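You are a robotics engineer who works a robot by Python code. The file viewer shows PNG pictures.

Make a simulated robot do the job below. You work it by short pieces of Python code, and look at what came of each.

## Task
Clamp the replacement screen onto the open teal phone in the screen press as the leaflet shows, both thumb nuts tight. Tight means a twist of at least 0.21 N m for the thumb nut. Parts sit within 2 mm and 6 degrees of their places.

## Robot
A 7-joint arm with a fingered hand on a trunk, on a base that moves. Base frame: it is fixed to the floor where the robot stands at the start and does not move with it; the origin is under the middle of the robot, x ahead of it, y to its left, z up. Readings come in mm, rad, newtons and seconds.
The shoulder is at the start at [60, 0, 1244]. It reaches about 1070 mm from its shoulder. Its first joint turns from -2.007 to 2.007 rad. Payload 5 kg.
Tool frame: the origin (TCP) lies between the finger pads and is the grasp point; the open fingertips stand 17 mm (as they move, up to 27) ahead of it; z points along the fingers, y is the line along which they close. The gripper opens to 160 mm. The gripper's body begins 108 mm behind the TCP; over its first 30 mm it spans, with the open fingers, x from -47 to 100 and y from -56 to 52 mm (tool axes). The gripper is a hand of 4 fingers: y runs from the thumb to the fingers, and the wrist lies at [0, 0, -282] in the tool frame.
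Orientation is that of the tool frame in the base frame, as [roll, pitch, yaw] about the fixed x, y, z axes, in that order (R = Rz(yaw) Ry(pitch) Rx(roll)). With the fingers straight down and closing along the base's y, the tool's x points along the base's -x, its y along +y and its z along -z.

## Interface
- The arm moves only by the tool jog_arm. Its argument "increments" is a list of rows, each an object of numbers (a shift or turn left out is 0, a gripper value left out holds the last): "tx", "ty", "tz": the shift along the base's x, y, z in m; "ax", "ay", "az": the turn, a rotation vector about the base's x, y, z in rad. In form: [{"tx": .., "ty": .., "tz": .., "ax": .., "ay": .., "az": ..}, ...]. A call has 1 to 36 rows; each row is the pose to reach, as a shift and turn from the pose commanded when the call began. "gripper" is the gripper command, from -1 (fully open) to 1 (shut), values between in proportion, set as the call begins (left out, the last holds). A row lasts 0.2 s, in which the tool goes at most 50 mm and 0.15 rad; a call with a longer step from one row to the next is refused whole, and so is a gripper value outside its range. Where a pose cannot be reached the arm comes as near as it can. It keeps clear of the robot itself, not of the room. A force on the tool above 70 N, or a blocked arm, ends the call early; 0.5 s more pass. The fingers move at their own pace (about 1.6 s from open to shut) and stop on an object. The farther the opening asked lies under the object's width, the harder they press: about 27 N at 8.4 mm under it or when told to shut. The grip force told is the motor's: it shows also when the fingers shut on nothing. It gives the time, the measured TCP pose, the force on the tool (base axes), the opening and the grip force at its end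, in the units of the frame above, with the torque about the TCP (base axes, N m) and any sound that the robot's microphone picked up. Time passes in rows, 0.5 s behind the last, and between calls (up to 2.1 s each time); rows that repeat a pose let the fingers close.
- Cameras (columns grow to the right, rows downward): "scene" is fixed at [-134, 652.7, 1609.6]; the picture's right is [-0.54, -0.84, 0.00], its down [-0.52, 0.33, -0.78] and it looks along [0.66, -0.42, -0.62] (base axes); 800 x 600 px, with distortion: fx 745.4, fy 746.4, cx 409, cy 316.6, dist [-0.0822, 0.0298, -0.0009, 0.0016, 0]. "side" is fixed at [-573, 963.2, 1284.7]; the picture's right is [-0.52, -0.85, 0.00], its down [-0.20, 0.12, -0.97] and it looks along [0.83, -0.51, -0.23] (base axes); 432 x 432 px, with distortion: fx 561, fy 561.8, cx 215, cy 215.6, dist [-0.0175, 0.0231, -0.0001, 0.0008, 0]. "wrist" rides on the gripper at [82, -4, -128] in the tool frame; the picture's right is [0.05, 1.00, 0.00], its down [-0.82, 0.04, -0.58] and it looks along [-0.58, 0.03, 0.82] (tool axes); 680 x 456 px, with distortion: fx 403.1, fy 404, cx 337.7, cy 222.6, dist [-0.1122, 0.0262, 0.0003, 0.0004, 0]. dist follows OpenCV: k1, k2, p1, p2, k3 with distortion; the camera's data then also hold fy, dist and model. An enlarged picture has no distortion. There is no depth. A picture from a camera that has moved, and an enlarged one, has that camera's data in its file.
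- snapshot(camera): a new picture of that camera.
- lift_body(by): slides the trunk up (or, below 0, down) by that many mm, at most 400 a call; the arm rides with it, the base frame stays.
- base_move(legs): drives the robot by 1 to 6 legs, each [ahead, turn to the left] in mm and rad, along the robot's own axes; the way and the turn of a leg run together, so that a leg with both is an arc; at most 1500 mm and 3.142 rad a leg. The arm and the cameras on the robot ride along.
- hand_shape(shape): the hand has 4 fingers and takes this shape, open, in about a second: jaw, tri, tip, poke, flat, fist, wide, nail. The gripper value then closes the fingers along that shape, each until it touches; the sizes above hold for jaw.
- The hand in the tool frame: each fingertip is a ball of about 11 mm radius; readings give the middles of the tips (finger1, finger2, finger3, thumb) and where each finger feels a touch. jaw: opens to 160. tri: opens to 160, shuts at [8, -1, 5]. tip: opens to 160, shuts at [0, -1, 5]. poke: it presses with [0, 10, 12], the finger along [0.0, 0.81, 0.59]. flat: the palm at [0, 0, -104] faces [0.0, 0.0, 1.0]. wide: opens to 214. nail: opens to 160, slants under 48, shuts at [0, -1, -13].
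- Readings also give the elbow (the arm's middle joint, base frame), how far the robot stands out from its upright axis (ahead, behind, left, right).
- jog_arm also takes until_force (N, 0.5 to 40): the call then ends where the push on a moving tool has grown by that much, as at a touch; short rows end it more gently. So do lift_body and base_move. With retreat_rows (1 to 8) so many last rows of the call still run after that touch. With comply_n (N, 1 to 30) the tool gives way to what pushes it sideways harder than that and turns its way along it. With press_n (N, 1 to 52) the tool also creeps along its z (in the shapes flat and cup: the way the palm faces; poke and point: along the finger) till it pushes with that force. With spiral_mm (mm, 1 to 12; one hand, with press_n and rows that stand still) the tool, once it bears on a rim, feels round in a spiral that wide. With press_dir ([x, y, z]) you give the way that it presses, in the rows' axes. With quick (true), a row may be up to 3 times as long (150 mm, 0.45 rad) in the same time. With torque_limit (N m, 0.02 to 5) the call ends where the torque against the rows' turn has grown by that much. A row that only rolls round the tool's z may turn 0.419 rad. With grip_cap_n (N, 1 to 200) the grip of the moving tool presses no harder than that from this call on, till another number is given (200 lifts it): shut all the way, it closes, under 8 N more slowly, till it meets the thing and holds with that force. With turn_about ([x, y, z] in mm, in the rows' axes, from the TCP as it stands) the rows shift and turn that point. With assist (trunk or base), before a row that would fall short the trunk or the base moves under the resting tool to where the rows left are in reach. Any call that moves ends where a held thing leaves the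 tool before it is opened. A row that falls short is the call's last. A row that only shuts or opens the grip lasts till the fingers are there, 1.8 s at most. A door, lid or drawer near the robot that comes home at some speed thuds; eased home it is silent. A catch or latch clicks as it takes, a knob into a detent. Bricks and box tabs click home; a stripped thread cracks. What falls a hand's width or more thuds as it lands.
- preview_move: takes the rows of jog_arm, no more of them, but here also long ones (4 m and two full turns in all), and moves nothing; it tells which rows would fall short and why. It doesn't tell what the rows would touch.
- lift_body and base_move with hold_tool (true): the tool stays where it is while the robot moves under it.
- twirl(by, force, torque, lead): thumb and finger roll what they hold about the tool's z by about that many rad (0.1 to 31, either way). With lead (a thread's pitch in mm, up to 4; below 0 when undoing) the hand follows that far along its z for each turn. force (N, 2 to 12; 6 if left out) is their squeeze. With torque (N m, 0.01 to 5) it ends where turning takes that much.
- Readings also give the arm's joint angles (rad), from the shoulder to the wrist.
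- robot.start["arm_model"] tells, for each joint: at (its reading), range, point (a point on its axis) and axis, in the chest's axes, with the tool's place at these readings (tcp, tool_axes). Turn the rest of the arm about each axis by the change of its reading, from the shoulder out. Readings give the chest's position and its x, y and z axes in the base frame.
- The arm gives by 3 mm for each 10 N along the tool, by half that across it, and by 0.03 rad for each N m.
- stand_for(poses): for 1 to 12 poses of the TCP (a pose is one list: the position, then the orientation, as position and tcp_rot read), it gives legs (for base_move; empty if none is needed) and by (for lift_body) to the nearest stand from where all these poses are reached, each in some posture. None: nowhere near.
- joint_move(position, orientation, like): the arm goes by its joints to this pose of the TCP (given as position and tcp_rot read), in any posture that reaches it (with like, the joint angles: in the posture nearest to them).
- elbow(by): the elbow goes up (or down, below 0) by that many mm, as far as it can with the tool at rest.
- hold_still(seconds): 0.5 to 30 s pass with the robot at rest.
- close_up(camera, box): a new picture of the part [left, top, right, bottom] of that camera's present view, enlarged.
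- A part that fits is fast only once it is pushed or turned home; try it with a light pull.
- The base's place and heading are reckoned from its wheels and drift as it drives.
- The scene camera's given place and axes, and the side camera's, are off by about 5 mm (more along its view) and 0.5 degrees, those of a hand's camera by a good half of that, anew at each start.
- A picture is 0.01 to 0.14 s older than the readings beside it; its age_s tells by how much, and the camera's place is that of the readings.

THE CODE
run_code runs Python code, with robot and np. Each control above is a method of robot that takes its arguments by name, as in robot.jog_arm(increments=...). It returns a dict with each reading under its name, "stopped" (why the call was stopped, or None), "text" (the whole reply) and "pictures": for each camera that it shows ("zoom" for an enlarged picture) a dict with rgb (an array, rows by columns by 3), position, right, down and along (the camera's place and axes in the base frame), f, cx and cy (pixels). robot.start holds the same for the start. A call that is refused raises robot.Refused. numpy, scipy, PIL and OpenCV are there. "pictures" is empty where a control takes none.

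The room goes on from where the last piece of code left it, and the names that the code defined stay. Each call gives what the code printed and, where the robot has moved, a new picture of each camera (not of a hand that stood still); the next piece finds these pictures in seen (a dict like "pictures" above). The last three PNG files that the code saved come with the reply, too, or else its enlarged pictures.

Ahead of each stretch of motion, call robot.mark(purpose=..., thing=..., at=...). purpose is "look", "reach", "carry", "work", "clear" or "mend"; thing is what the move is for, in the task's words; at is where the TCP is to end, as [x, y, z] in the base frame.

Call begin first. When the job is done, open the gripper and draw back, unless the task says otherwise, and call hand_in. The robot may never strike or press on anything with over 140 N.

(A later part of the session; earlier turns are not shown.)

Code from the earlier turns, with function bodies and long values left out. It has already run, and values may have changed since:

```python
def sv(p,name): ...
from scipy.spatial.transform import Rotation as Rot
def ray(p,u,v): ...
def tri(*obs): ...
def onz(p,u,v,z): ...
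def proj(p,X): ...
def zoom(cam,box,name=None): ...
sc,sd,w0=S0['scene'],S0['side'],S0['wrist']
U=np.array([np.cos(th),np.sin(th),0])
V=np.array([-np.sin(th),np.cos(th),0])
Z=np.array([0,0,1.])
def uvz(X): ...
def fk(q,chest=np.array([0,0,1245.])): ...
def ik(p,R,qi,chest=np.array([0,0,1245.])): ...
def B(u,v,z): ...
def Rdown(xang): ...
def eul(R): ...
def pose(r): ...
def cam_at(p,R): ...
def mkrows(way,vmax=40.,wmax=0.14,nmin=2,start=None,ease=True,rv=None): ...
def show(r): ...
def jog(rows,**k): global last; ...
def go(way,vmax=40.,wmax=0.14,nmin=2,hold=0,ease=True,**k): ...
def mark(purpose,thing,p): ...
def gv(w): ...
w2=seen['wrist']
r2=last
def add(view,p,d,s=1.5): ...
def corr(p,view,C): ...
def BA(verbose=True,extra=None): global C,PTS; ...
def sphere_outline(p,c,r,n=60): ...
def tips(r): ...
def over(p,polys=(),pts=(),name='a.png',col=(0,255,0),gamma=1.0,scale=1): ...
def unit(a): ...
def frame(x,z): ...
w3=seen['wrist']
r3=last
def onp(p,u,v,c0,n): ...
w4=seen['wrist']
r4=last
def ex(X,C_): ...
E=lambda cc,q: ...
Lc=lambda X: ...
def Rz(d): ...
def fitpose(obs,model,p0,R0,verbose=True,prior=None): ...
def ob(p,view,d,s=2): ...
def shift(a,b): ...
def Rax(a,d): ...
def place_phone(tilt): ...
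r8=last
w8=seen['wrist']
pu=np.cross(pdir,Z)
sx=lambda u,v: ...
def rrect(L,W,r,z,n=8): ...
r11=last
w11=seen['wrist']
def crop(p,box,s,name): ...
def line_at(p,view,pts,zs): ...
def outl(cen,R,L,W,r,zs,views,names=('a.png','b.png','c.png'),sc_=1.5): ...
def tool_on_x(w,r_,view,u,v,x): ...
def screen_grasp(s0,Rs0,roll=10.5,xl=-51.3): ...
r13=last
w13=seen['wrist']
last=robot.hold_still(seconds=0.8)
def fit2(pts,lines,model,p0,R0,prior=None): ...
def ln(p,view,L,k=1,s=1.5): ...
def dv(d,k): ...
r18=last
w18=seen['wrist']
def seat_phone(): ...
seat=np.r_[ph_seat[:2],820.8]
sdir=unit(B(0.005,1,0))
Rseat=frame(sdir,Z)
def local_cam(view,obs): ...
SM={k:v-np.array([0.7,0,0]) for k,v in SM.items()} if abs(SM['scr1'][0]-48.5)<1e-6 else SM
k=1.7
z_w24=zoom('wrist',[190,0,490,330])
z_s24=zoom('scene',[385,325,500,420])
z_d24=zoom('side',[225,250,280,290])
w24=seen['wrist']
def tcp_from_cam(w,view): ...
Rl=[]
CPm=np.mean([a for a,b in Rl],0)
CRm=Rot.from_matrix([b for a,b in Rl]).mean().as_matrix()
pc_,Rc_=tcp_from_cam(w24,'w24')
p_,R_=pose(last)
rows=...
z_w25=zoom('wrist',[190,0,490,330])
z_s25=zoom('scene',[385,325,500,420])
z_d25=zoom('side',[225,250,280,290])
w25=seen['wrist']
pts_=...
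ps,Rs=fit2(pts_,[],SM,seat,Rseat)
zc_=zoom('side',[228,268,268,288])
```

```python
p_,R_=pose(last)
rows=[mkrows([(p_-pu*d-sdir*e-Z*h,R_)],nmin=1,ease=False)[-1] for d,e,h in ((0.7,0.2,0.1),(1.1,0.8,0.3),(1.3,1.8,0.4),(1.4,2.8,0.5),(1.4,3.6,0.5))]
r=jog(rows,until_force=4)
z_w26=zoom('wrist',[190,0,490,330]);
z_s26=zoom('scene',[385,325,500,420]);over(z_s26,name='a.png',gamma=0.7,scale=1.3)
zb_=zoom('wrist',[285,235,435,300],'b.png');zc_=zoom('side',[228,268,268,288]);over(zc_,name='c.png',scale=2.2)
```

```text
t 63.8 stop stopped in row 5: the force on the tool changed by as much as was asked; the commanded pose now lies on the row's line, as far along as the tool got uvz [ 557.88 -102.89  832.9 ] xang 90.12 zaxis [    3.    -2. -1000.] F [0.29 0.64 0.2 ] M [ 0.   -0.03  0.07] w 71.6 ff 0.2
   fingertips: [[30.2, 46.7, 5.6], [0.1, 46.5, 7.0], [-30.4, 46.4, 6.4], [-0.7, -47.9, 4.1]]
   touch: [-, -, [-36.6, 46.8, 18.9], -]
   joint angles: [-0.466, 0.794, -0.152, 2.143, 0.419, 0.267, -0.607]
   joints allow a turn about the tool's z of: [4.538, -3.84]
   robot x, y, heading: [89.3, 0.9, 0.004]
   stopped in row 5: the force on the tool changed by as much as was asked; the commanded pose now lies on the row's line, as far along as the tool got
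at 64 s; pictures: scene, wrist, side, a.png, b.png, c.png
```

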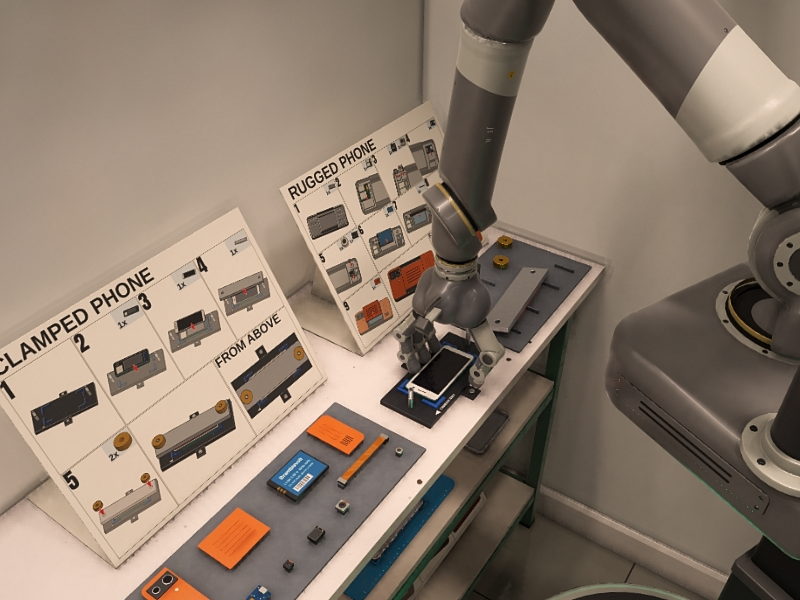

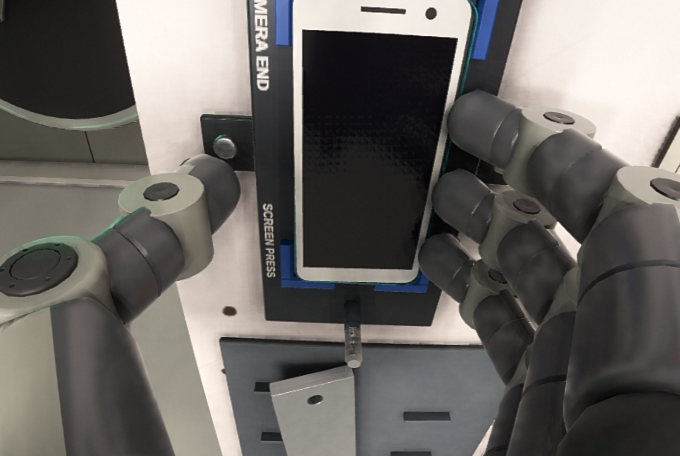

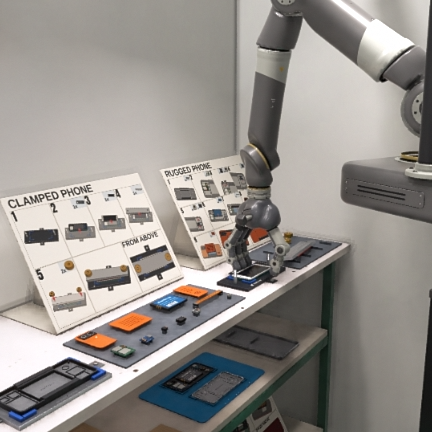

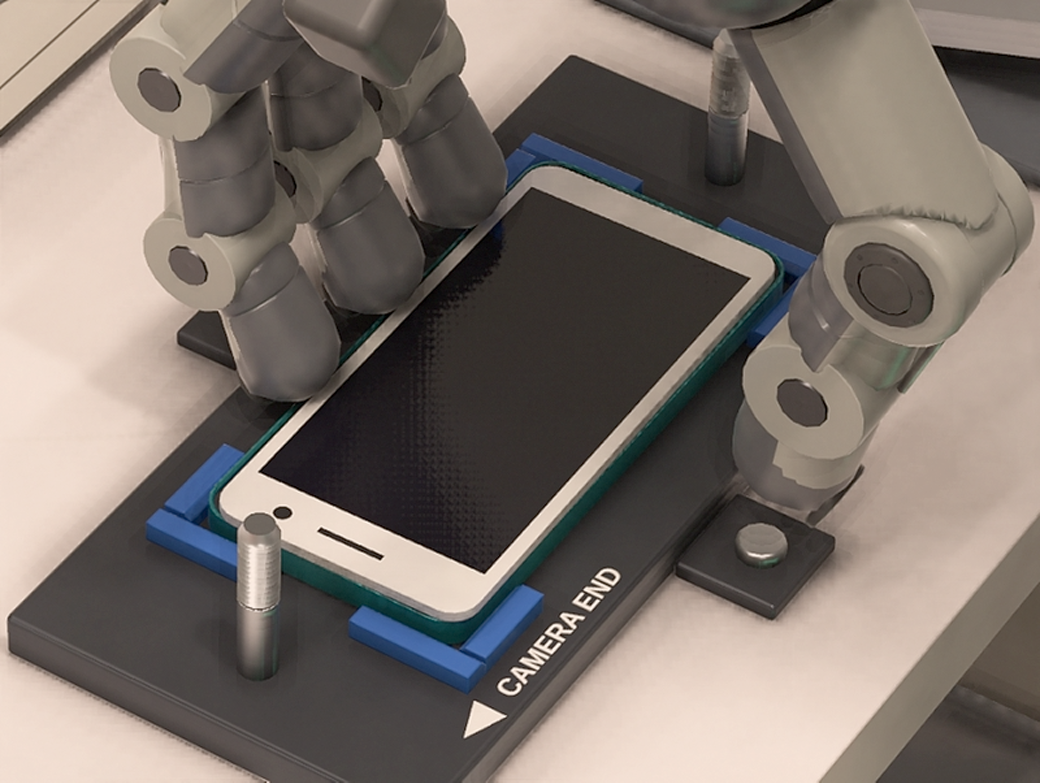

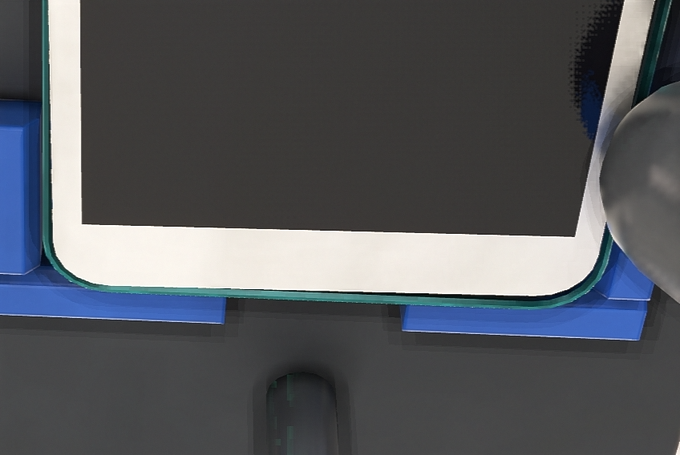

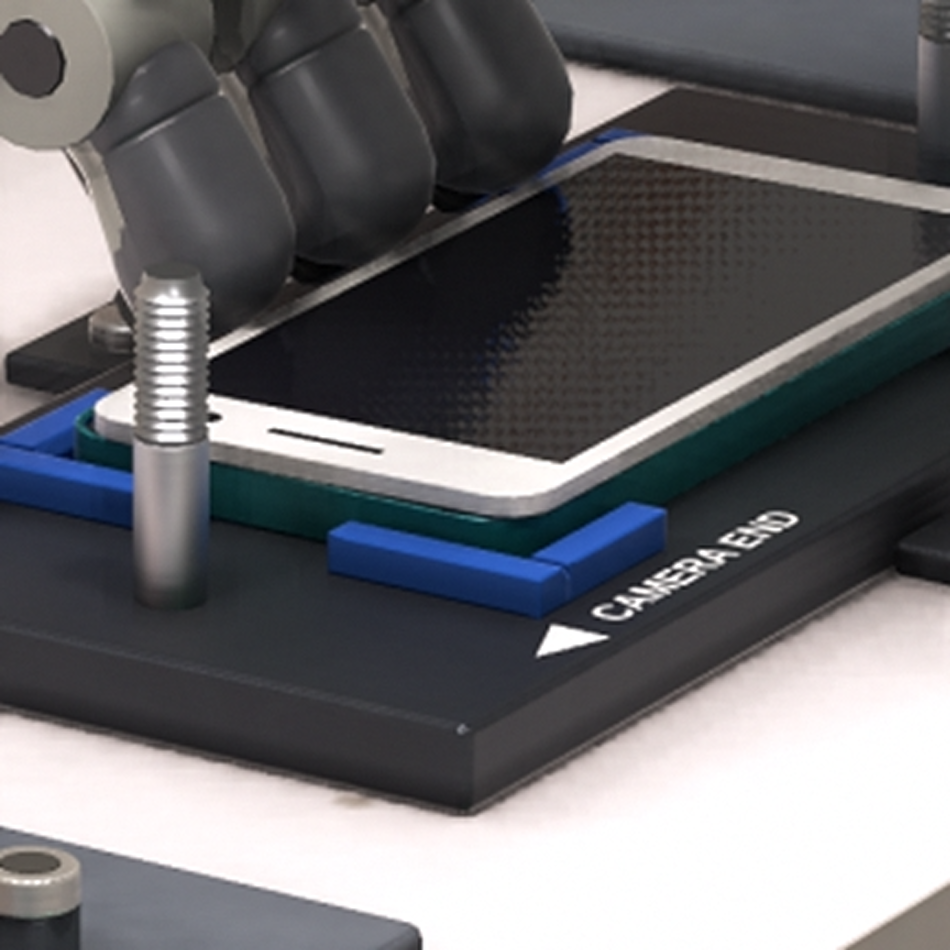

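```python
over(z_w26,name='a.png',gamma=0.6,scale=1.7)
za=zoom('scene',[400,378,450,412],'b.png');za2=zoom('scene',[440,342,490,376],'c.png')
pts_=ob(z_s26,'scene',dv(dict(scr1=(259,472),scr2=(484,574),scr3=(751,279),scr4=(531,187),fcam=(283,513)),1.3),1.5)+ob(zc_,'side',dv(dict(scr2=(566,464),scr4=(616,154)),2.2),1)
ps,Rs=fit2(pts_,[],SM,ps,Rs)
print(uvz(ps),uvz(ps-seat),uvz(Rs.T)*1000)
print(uvz(ps+np.array([[60,28,0],[60,-28,0],[-60,28,0],[-60,-28,0]])@Rs.T))
```

```text
res [ 0.3  0.3  1.3  0.  -0.  -0.1  0.4  0.5  0.6 -0.4 -1.3  0.1 -0.4 -0.2]
[570.96 -95.99 819.71] [-0.68  1.19 -1.09] [[  -9.77  999.89   10.93]
 [-999.93   -9.85    6.79]
 [   6.9   -10.86  999.92]]
[[ 542.38  -36.27  820.56]
 [ 598.38  -35.72  820.18]
 [ 543.55 -156.26  819.25]
 [ 599.55 -155.71  818.87]]
at 64 s; pictures: a.png, b.png, c.png
```

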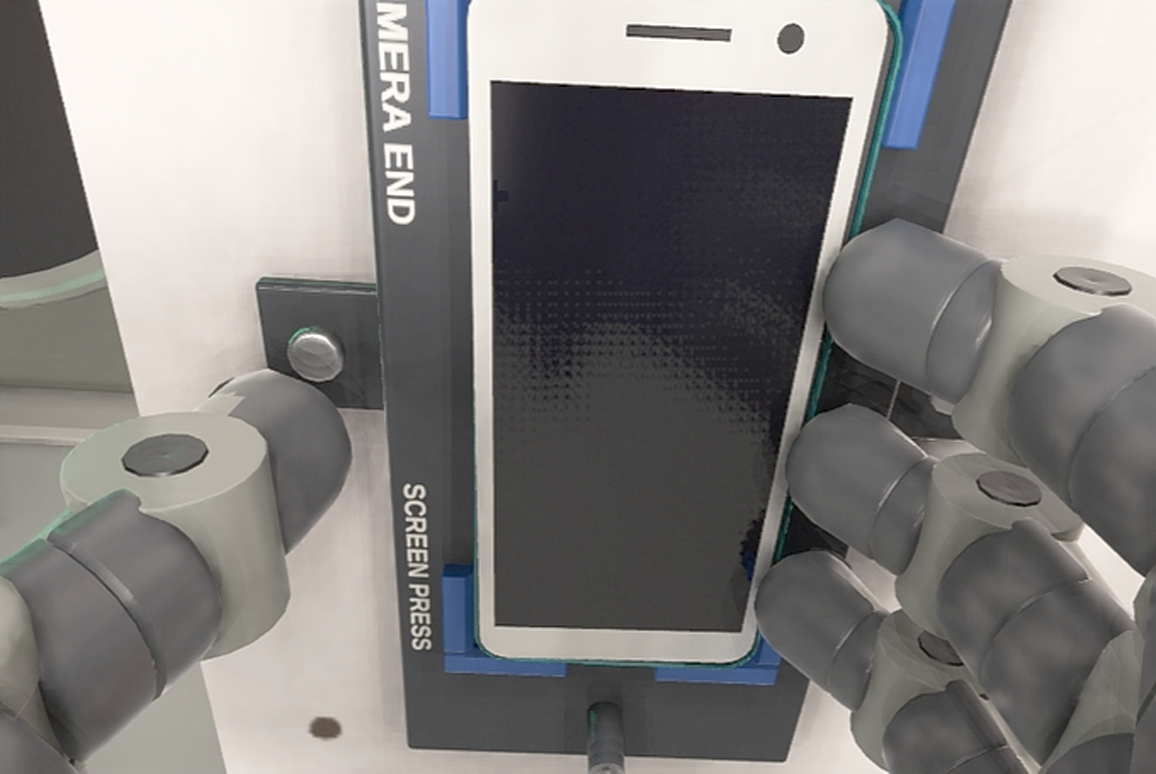

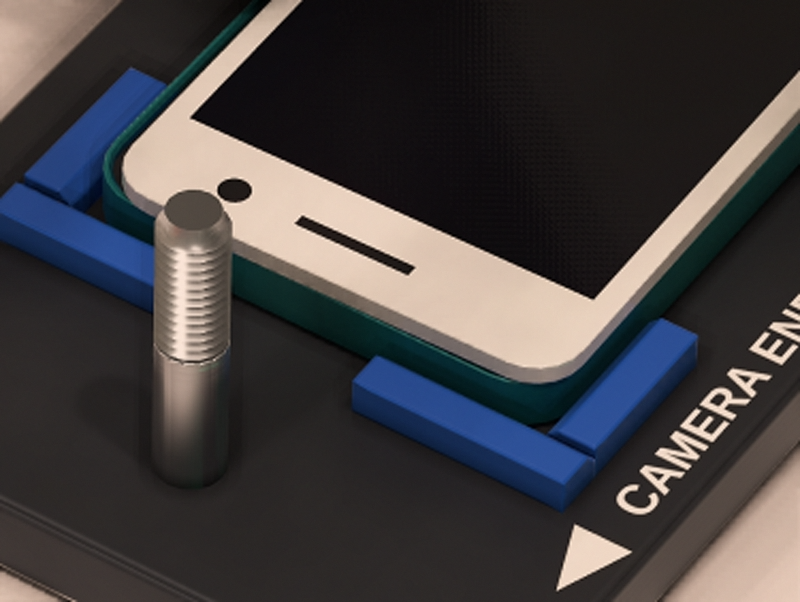

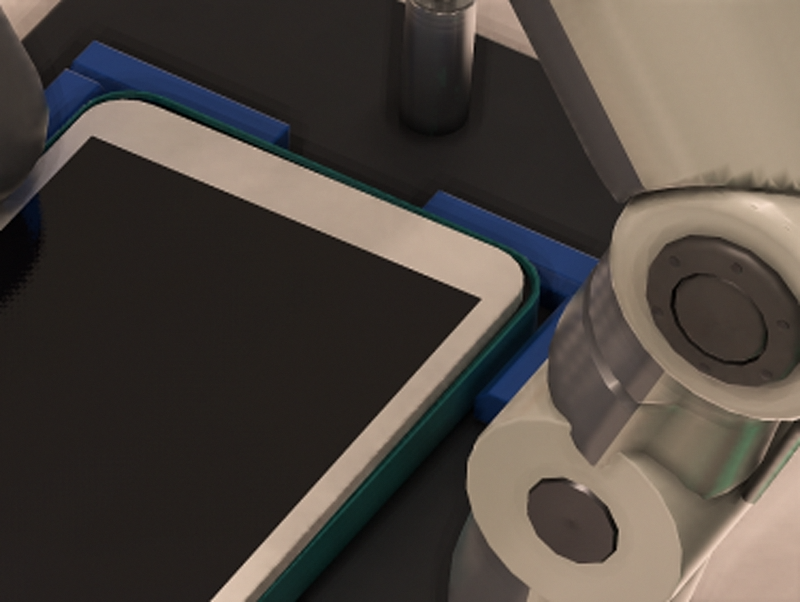

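```python
p_,R_=pose(last);w26=seen['wrist']
local_cam('w26',[(z_w26,'bkRN',445/k,671/k,1),(z_w26,'bkRF',775/k,684/k,1),(z_w26,'pl2',409/k,747/k,1.5),(z_w26,'pl1',785/k,759/k,2),(z_w26,'scrN',315/k,357/k,1)])
pc_,Rc_=tcp_from_cam(w26,'w26');tc=pc_+Rc_@np.array([0,-47.5,4.1]);print(uvz(pc_),uvz(tc))
d=B(533.0,-74,828.0)-tc;print(uvz(d))
mark('mend','replacement screen',p_+d)
way=[(p_+U*8+V*1+Z*0.3,R_),(p_+d-U*4+V*0.5,R_),(p_+d,R_)]
rows=mkrows(way,vmax=[4,10,2],ease=False)
r=jog(rows,until_force=3)
def screen_now(tag=''):
    global z_s,z_w,zc_
    z_w=zoom('wrist',[150,0,490,330]);over(z_w,name='a.png',gamma=0.6,scale=1.7)
    z_s=zoom('scene',[385,325,500,420]);over(z_s,name='b.png',gamma=0.7,scale=1.3)
    zoom('scene',[400,378,450,412],'c.png')
screen_now()
```

```text
w26 [-0.88  0.12 -1.12] [ 0.04  0.05 -0.04] [ 0.7  0.1 -1.1 -0.4 -0.5 -0.5 -0.4  0.3  0.2 -0.2]
[ 559.04 -102.76  833.01] [ 511.56 -102.8   828.67]
[21.44 28.8  -0.67]
t 66.3 stop None uvz [580.51 -74.16 830.4 ] xang 89.55 zaxis [    3.    -2. -1000.] F [-0.15 -0.81 -1.2 ] M [0.04 0.   0.05] w 71.6 ff 0.0
   fingertips: [[30.2, 46.7, 5.6], [0.1, 46.5, 7.0], [-29.7, 45.9, 6.8], [-0.7, -47.9, 4.1]]
   joint angles: [-0.56, 0.819, -0.182, 2.082, 0.415, 0.319, -0.541]
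   joints allow a turn about the tool's z of: [4.363, -3.84]
   robot x, y, heading: [89.3, 0.9, 0.004]
at 66 s; pictures: scene, wrist, side, a.png, b.png, c.png
```

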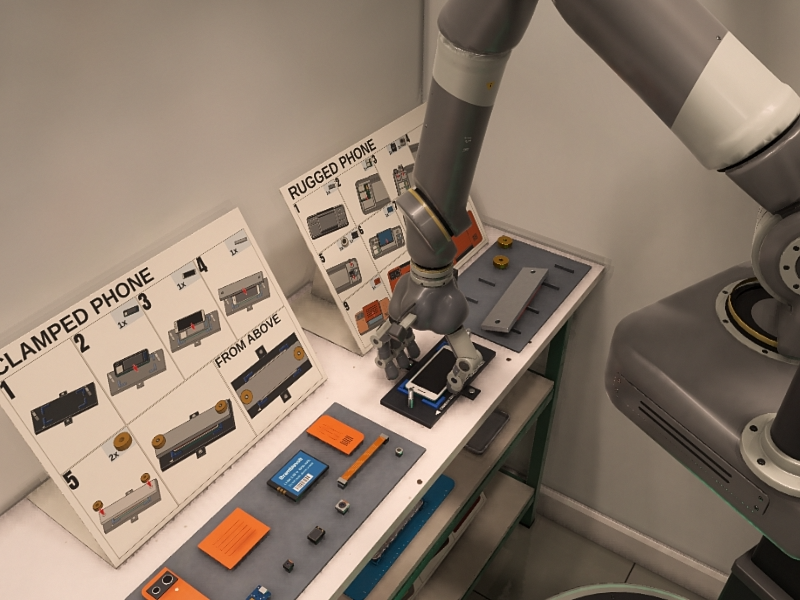

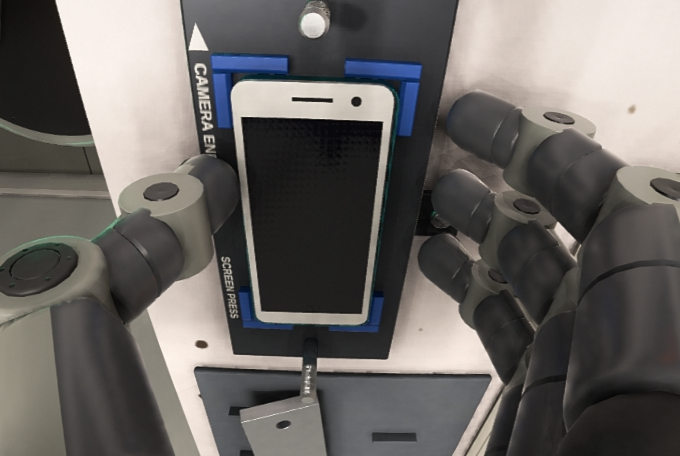

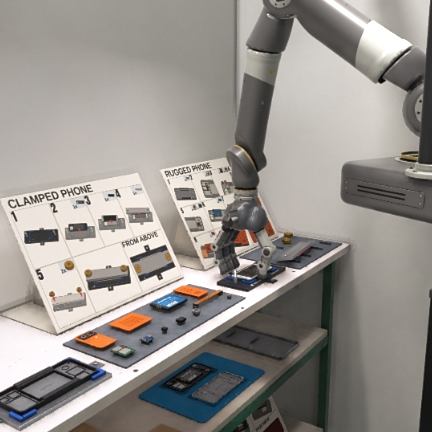

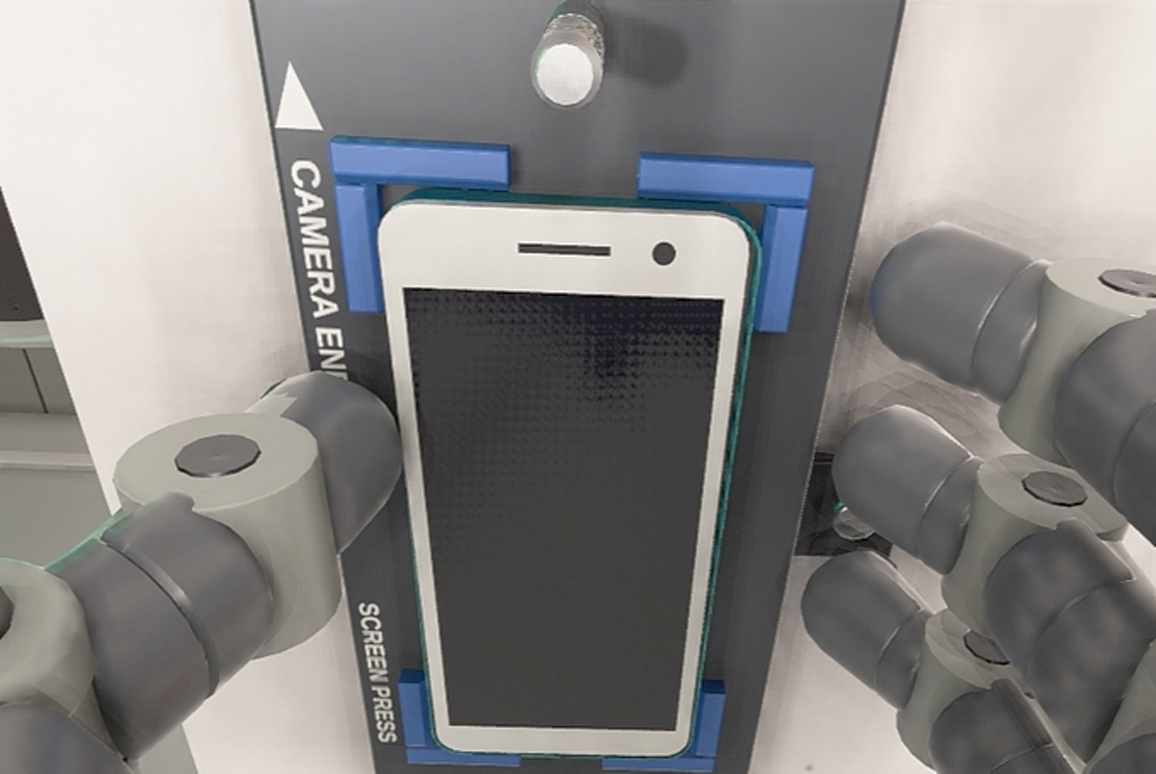

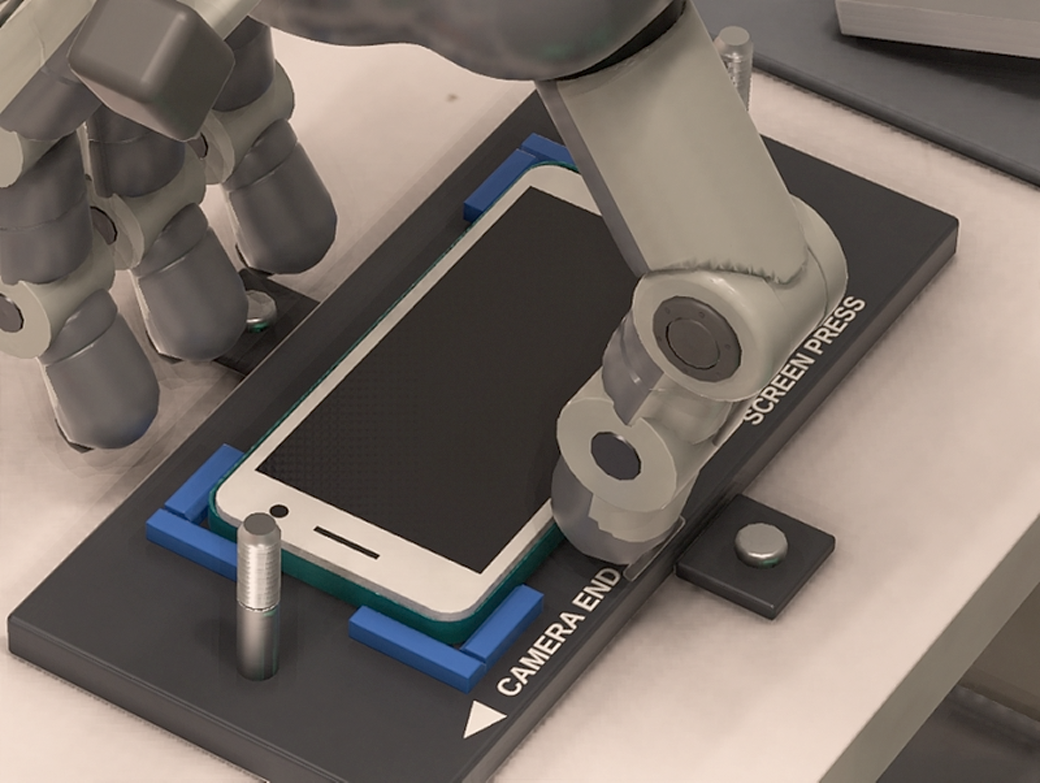

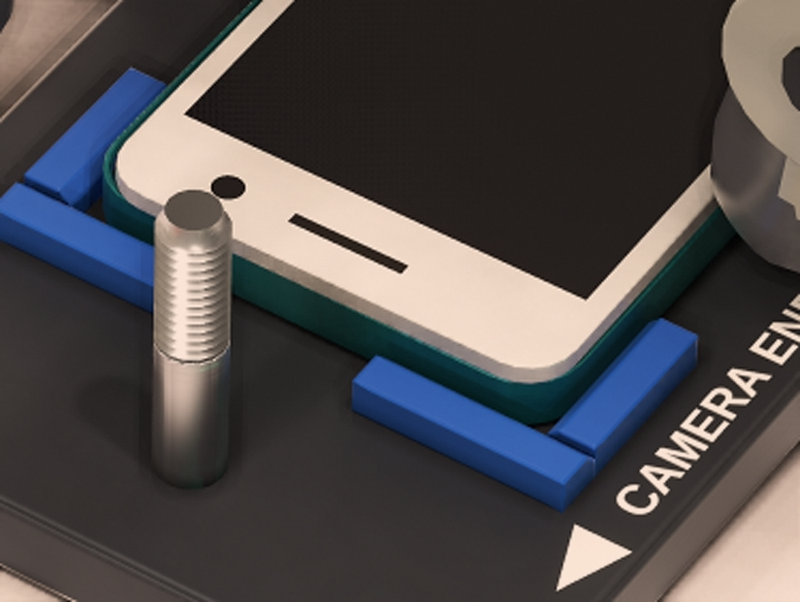

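```python
p_,R_=pose(last)
rows=[mkrows([(p_+U*a-V*b-Z*h,R_)],nmin=1,ease=False)[-1] for a,b,h in ((0.2,0.6,0.1),(0.45,1.3,0.15),(0.65,2.0,0.2))]
r=jog(rows,until_force=3)
screen_now()
```

```text
t 67.2 stop None uvz [580.83 -75.4  830.7 ] xang 89.55 zaxis [    3.    -2. -1000.] F [-0.45 -0.02  0.2 ] M [0.02 0.   0.03] w 71.6 ff 0.0
   fingertips: [[30.2, 46.7, 5.6], [0.1, 46.5, 7.0], [-29.7, 45.9, 6.8], [-0.7, -47.9, 4.1]]
   joint angles: [-0.553, 0.82, -0.18, 2.08, 0.414, 0.319, -0.545]
   joints allow a turn about the tool's z of: [4.363, -3.665]
   robot x, y, heading: [89.3, 0.9, 0.004]
at 67 s; pictures: scene, wrist, side, a.png, b.png, c.png
```

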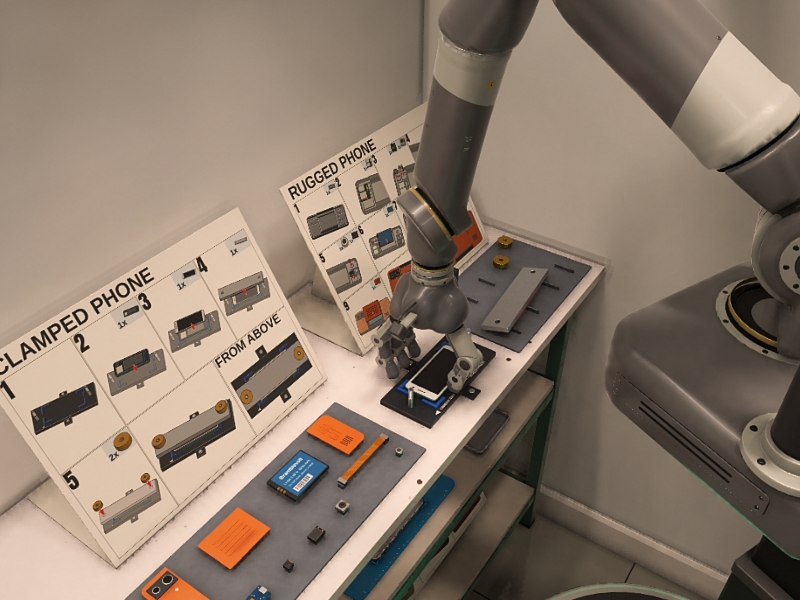

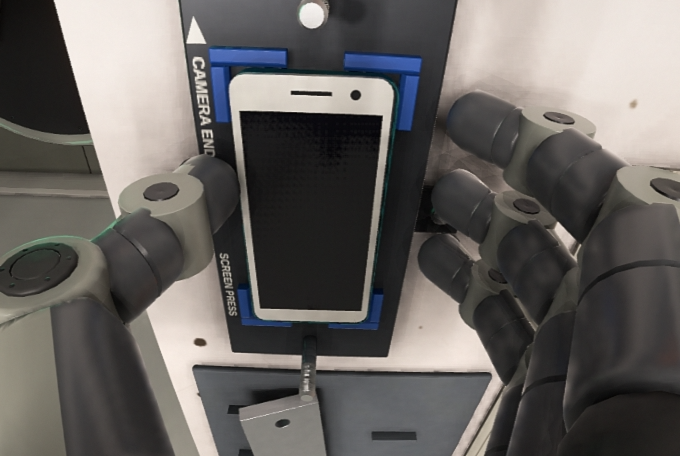

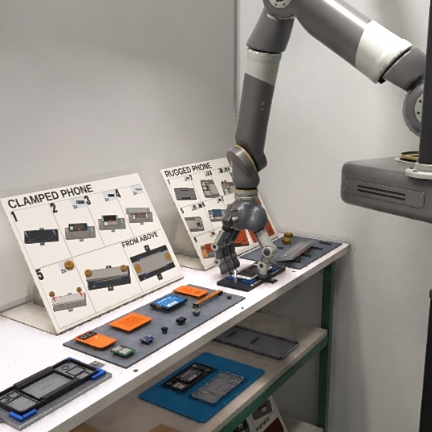

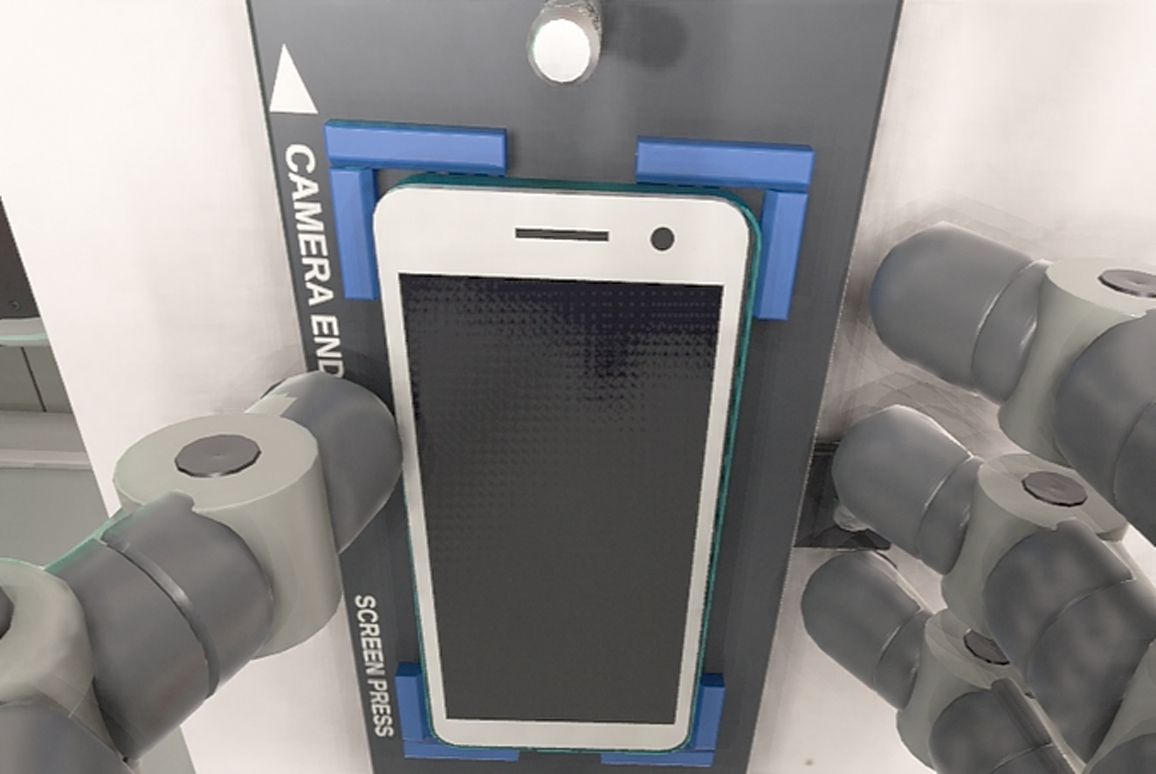

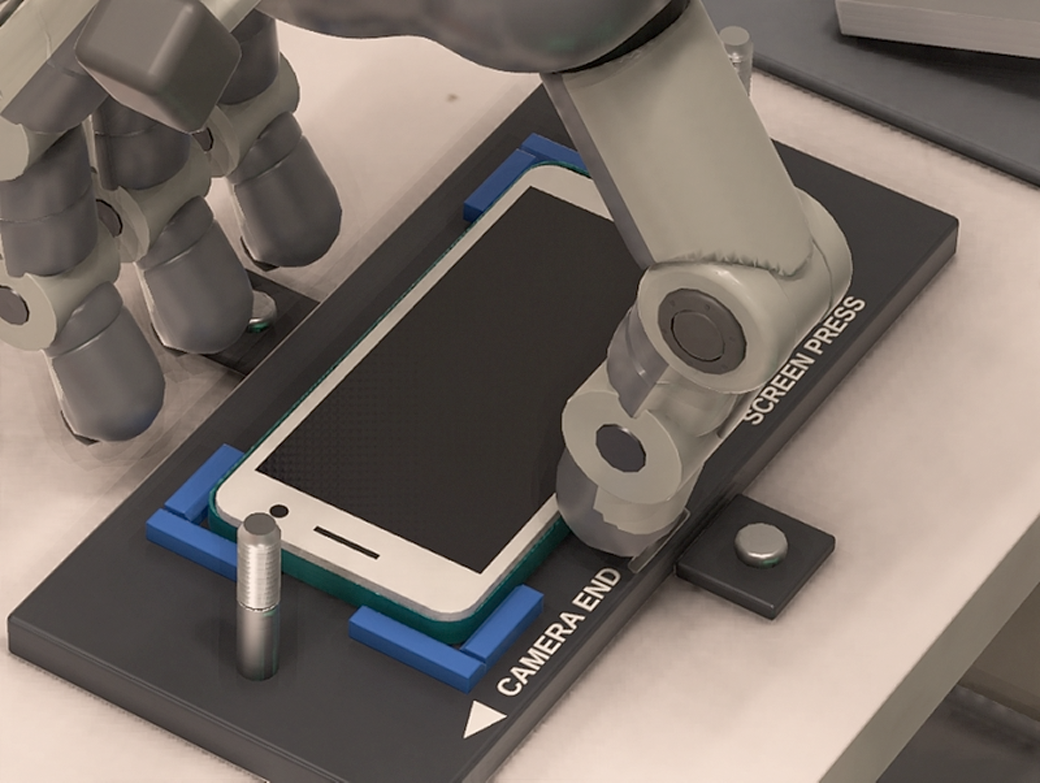

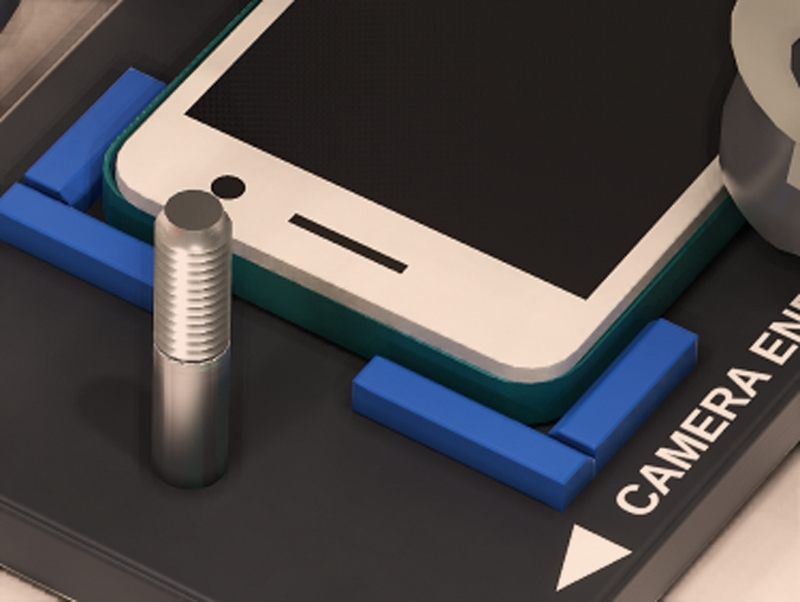

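```python
w27=seen['wrist']
local_cam('w27',[(z_w,'bkLN',325/k,124/k,1),(z_w,'bkLF',814/k,150/k,1),(z_w,'bkRN',404/k,757/k,1),(z_w,'bkRF',712/k,767/k,1),(z_w,'studL',561/k,49/k,1),(w27,'studR',309,395.5,.7)])
pts_=ob(z_w,'w27',dv(dict(scr2=(398,274),scr1=(723,286),scr3=(447,719),scr4=(674,724),fcam=(662,239)),k),1)+ob(z_s,'scene',dv(dict(scr1=(255,470),scr2=(480,574),scr4=(530,187),fcam=(279,511)),1.3),1.5)
ps,Rs=fit2(pts_,[],SM,ps,Rs)
print(uvz(ps),uvz(ps-seat),uvz(Rs.T)*1000)
print(uvz(ps+np.array([[60,28,0],[60,-28,0],[-60,28,0],[-60,-28,0]])@Rs.T))
c=corr(z_w,'w27',C);print('far rim outer',[uvz(onz(c,u/k,v/k,817.65)) for u,v in((760,250),(730,480),(700,690))])
p_,R_=pose(last)
pc_,Rc_=tcp_from_cam(w27,'w27');tc=pc_+Rc_@np.array([0,-47.5,4.1]);print(uvz(tc))
d=B(544.0,-74,832.5)-tc;print(uvz(d))
rows=[mkrows([(q,R_)],nmin=1,ease=False)[-1] for q in (p_+Z*4-U*0.5,p_+d*[.5,.5,1]+Z*3.5,p_+d+Z*3,p_+d+Z*1.5,p_+d+Z*0.5,p_+d-Z*0.3,p_+d-Z*1,p_+d-Z*1.7,p_+d-Z*2.4)]
r=jog(rows,until_force=1.5)
screen_now()
```

```text
w27 [-1.38  0.08 -0.39] [ 0.02  0.04 -0.05] [-0.6  1.1  0.   0.1  2.  -1.2  0.1 -1.7  0.4 -0.7 -2.7  1.8]
res [ 0.4 -0.7 -0.  -1.  -0.2 -0.3  0.4 -0.6  0.7  0.3  0.6  0.2  1.  -0.6  0.5 -0.8  0.6 -0.4]
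[571.59 -96.02 819.85] [-0.05  1.16 -0.95] [[  -3.77  999.97    6.71]
 [-999.97   -3.81    6.64]
 [   6.66   -6.68  999.96]]
[[ 543.37  -36.13  820.44]
 [ 599.36  -35.92  820.07]
 [ 543.82 -156.13  819.64]
 [ 599.82 -155.91  819.26]]
far rim outer [array([601.73, -43.33, 817.65]), array([601.9 , -85.29, 817.65]), array([ 601.55, -138.99,  817.65])]
[533.45 -75.91 827.05]
[10.55  1.91  5.45]
t 69.9 stop stopped in row 9: the force on the tool changed by as much as was asked; the commanded pose now lies on the row's line, as far along as the tool got uvz [592.61 -73.37 834.4 ] xang 89.55 zaxis [    1.    -2. -1000.] F [ 0.59 -0.16  1.1 ] M [-0.04  0.03  0.04] w 71.9 ff 0.0
   fingertips: [[30.2, 46.7, 5.6], [0.1, 46.5, 7.0], [-29.7, 45.9, 6.8], [0.3, -48.3, 4.1]]
   touch: [-, -, -, [-0.4, -48.7, 16.4]]
   joint angles: [-0.572, 0.824, -0.197, 2.051, 0.394, 0.358, -0.534]
   joints allow a turn about the tool's z of: [4.363, -3.665]
   robot x, y, heading: [89.3, 0.9, 0.004]
   stopped in row 9: the force on the tool changed by as much as was asked; the commanded pose now lies on the row's line, as far along as the tool got
at 70 s; pictures: scene, wrist, side, a.png, b.png, c.png
```

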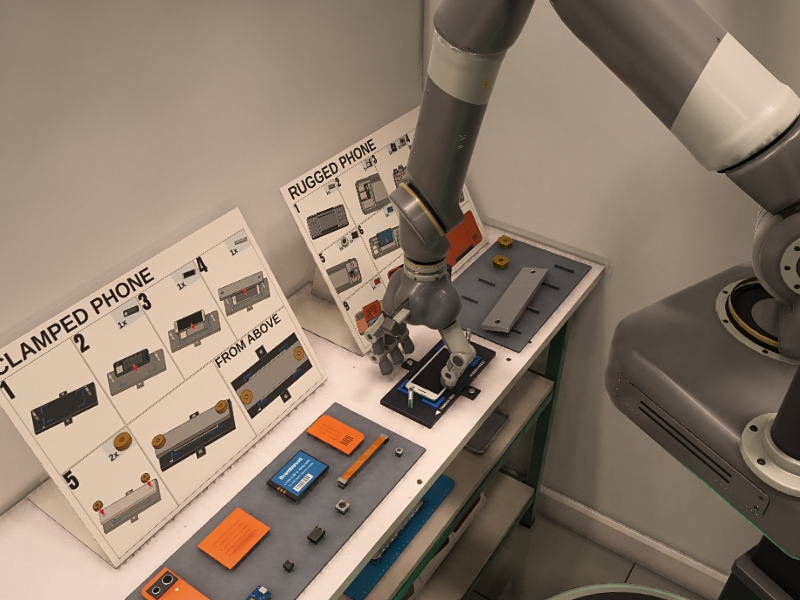

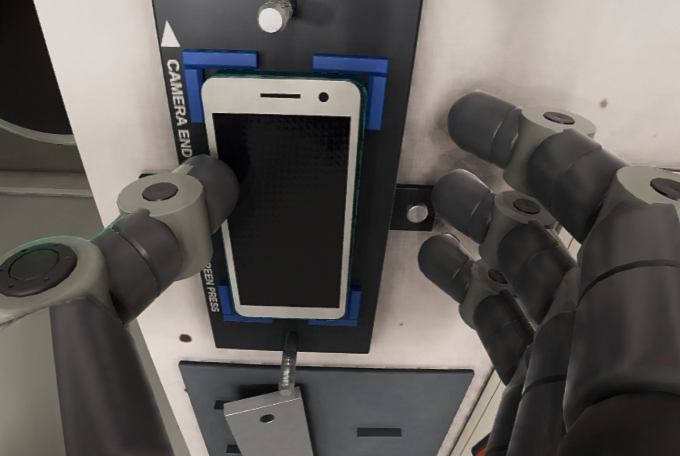

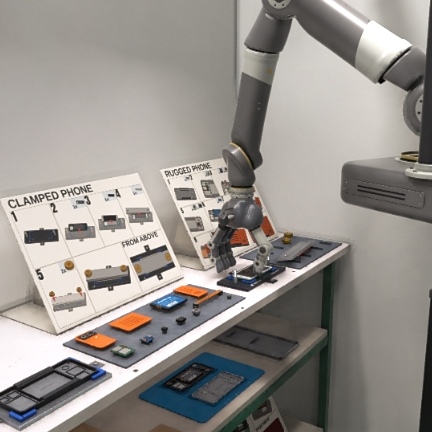

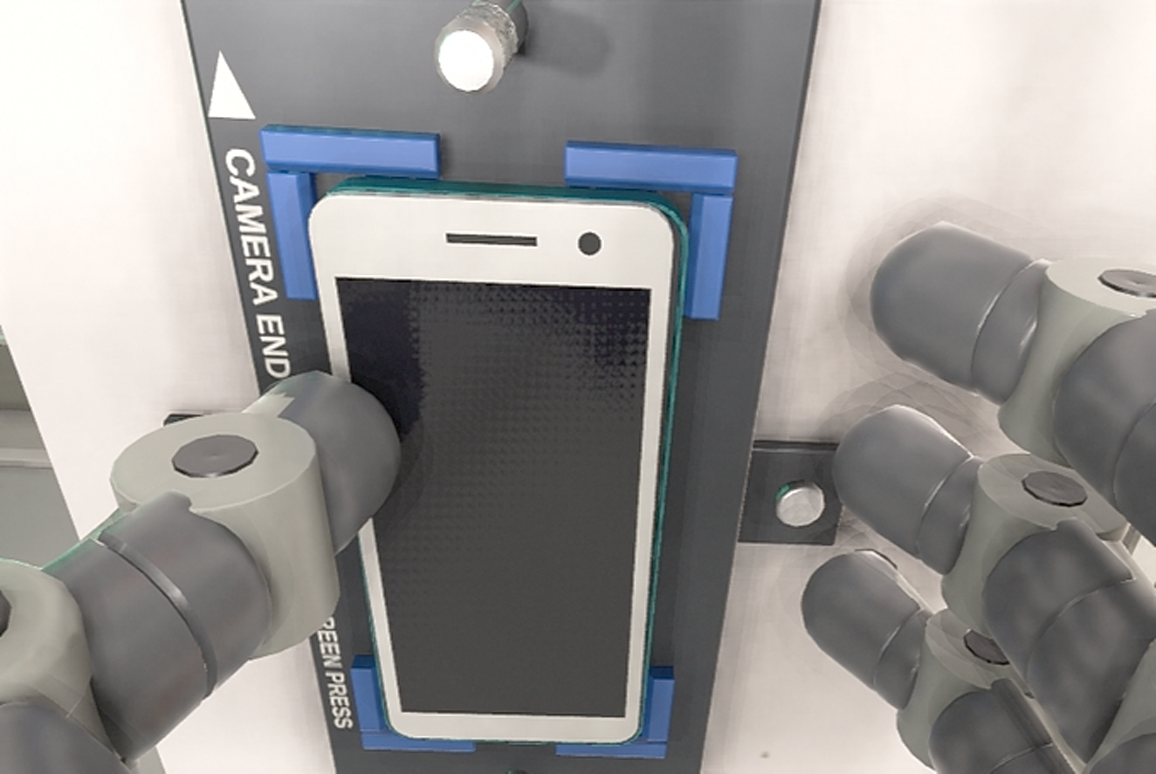

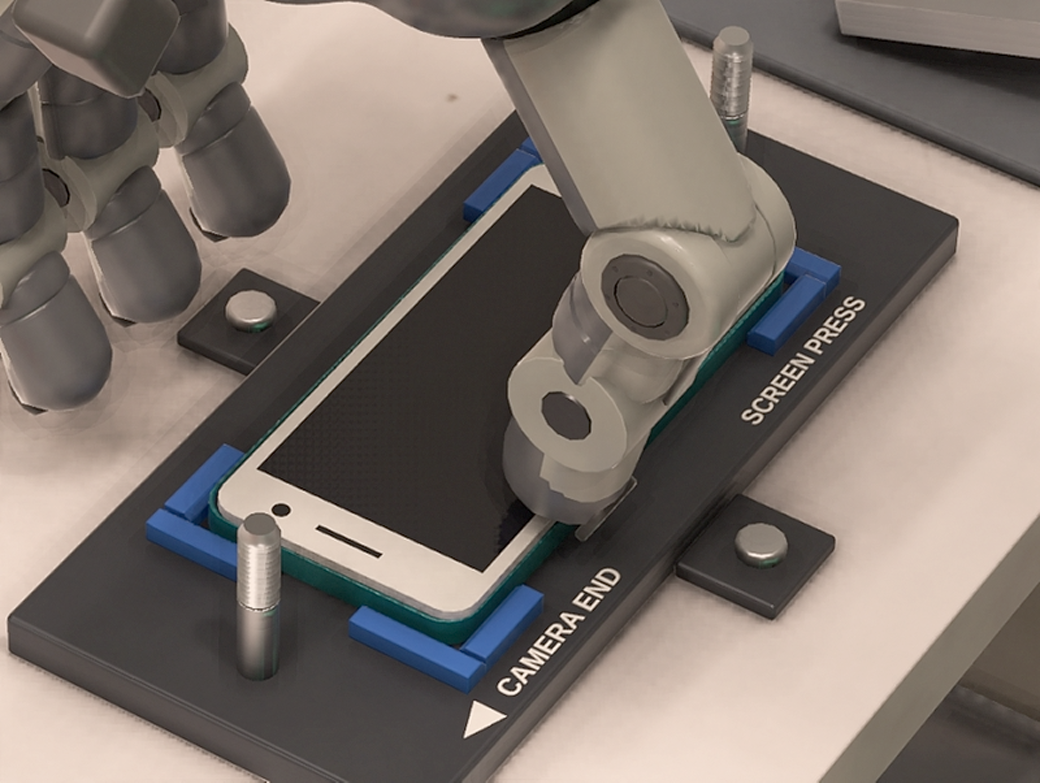

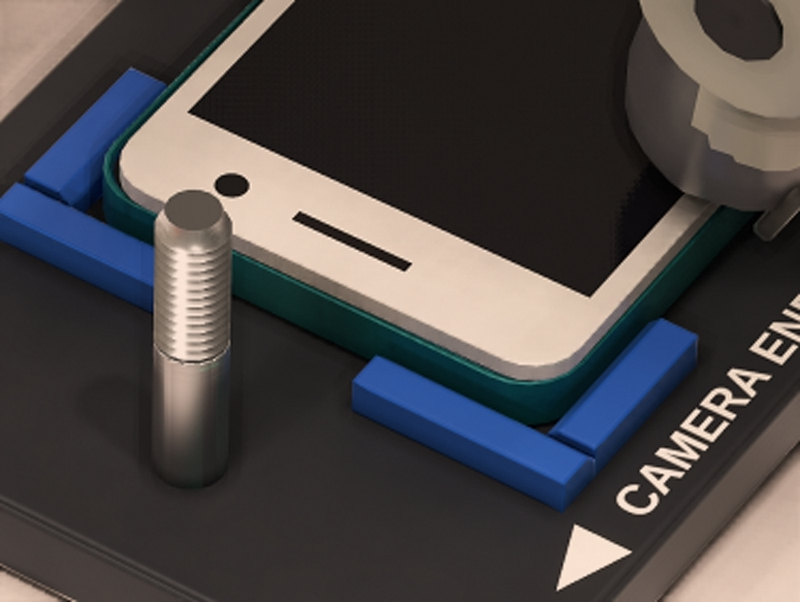

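```python
p_,R_=pose(last)
rows=[mkrows([(p_+U*a-V*b-Z*h,R_)],nmin=1,ease=False)[-1] for a,b,h in ((0.2,0.2,0.6),(0.7,0.6,0.8),(1.2,1.0,1.0),(1.4,1.2,1.3))]
r=jog(rows,until_force=6)
screen_now()
```

```text
t 70.9 stop None uvz [593.61 -73.6  834.1 ] xang 89.55 zaxis [    1.    -2. -1000.] F [ 0.98 -0.01  1.  ] M [0.01 0.04 0.01] w 72.4 ff 0.1
   fingertips: [[30.2, 46.7, 5.6], [0.1, 46.5, 7.0], [-29.7, 45.9, 6.8], [0.3, -48.3, 4.1]]
   touch: [-, -, -, [-0.6, -48.3, 16.1]]
   joint angles: [-0.571, 0.826, -0.195, 2.047, 0.394, 0.358, -0.534]
   joints allow a turn about the tool's z of: [4.363, -3.665]
   robot x, y, heading: [89.3, 0.9, 0.004]
at 71 s; pictures: scene, wrist, side, a.png, b.png, c.png
```

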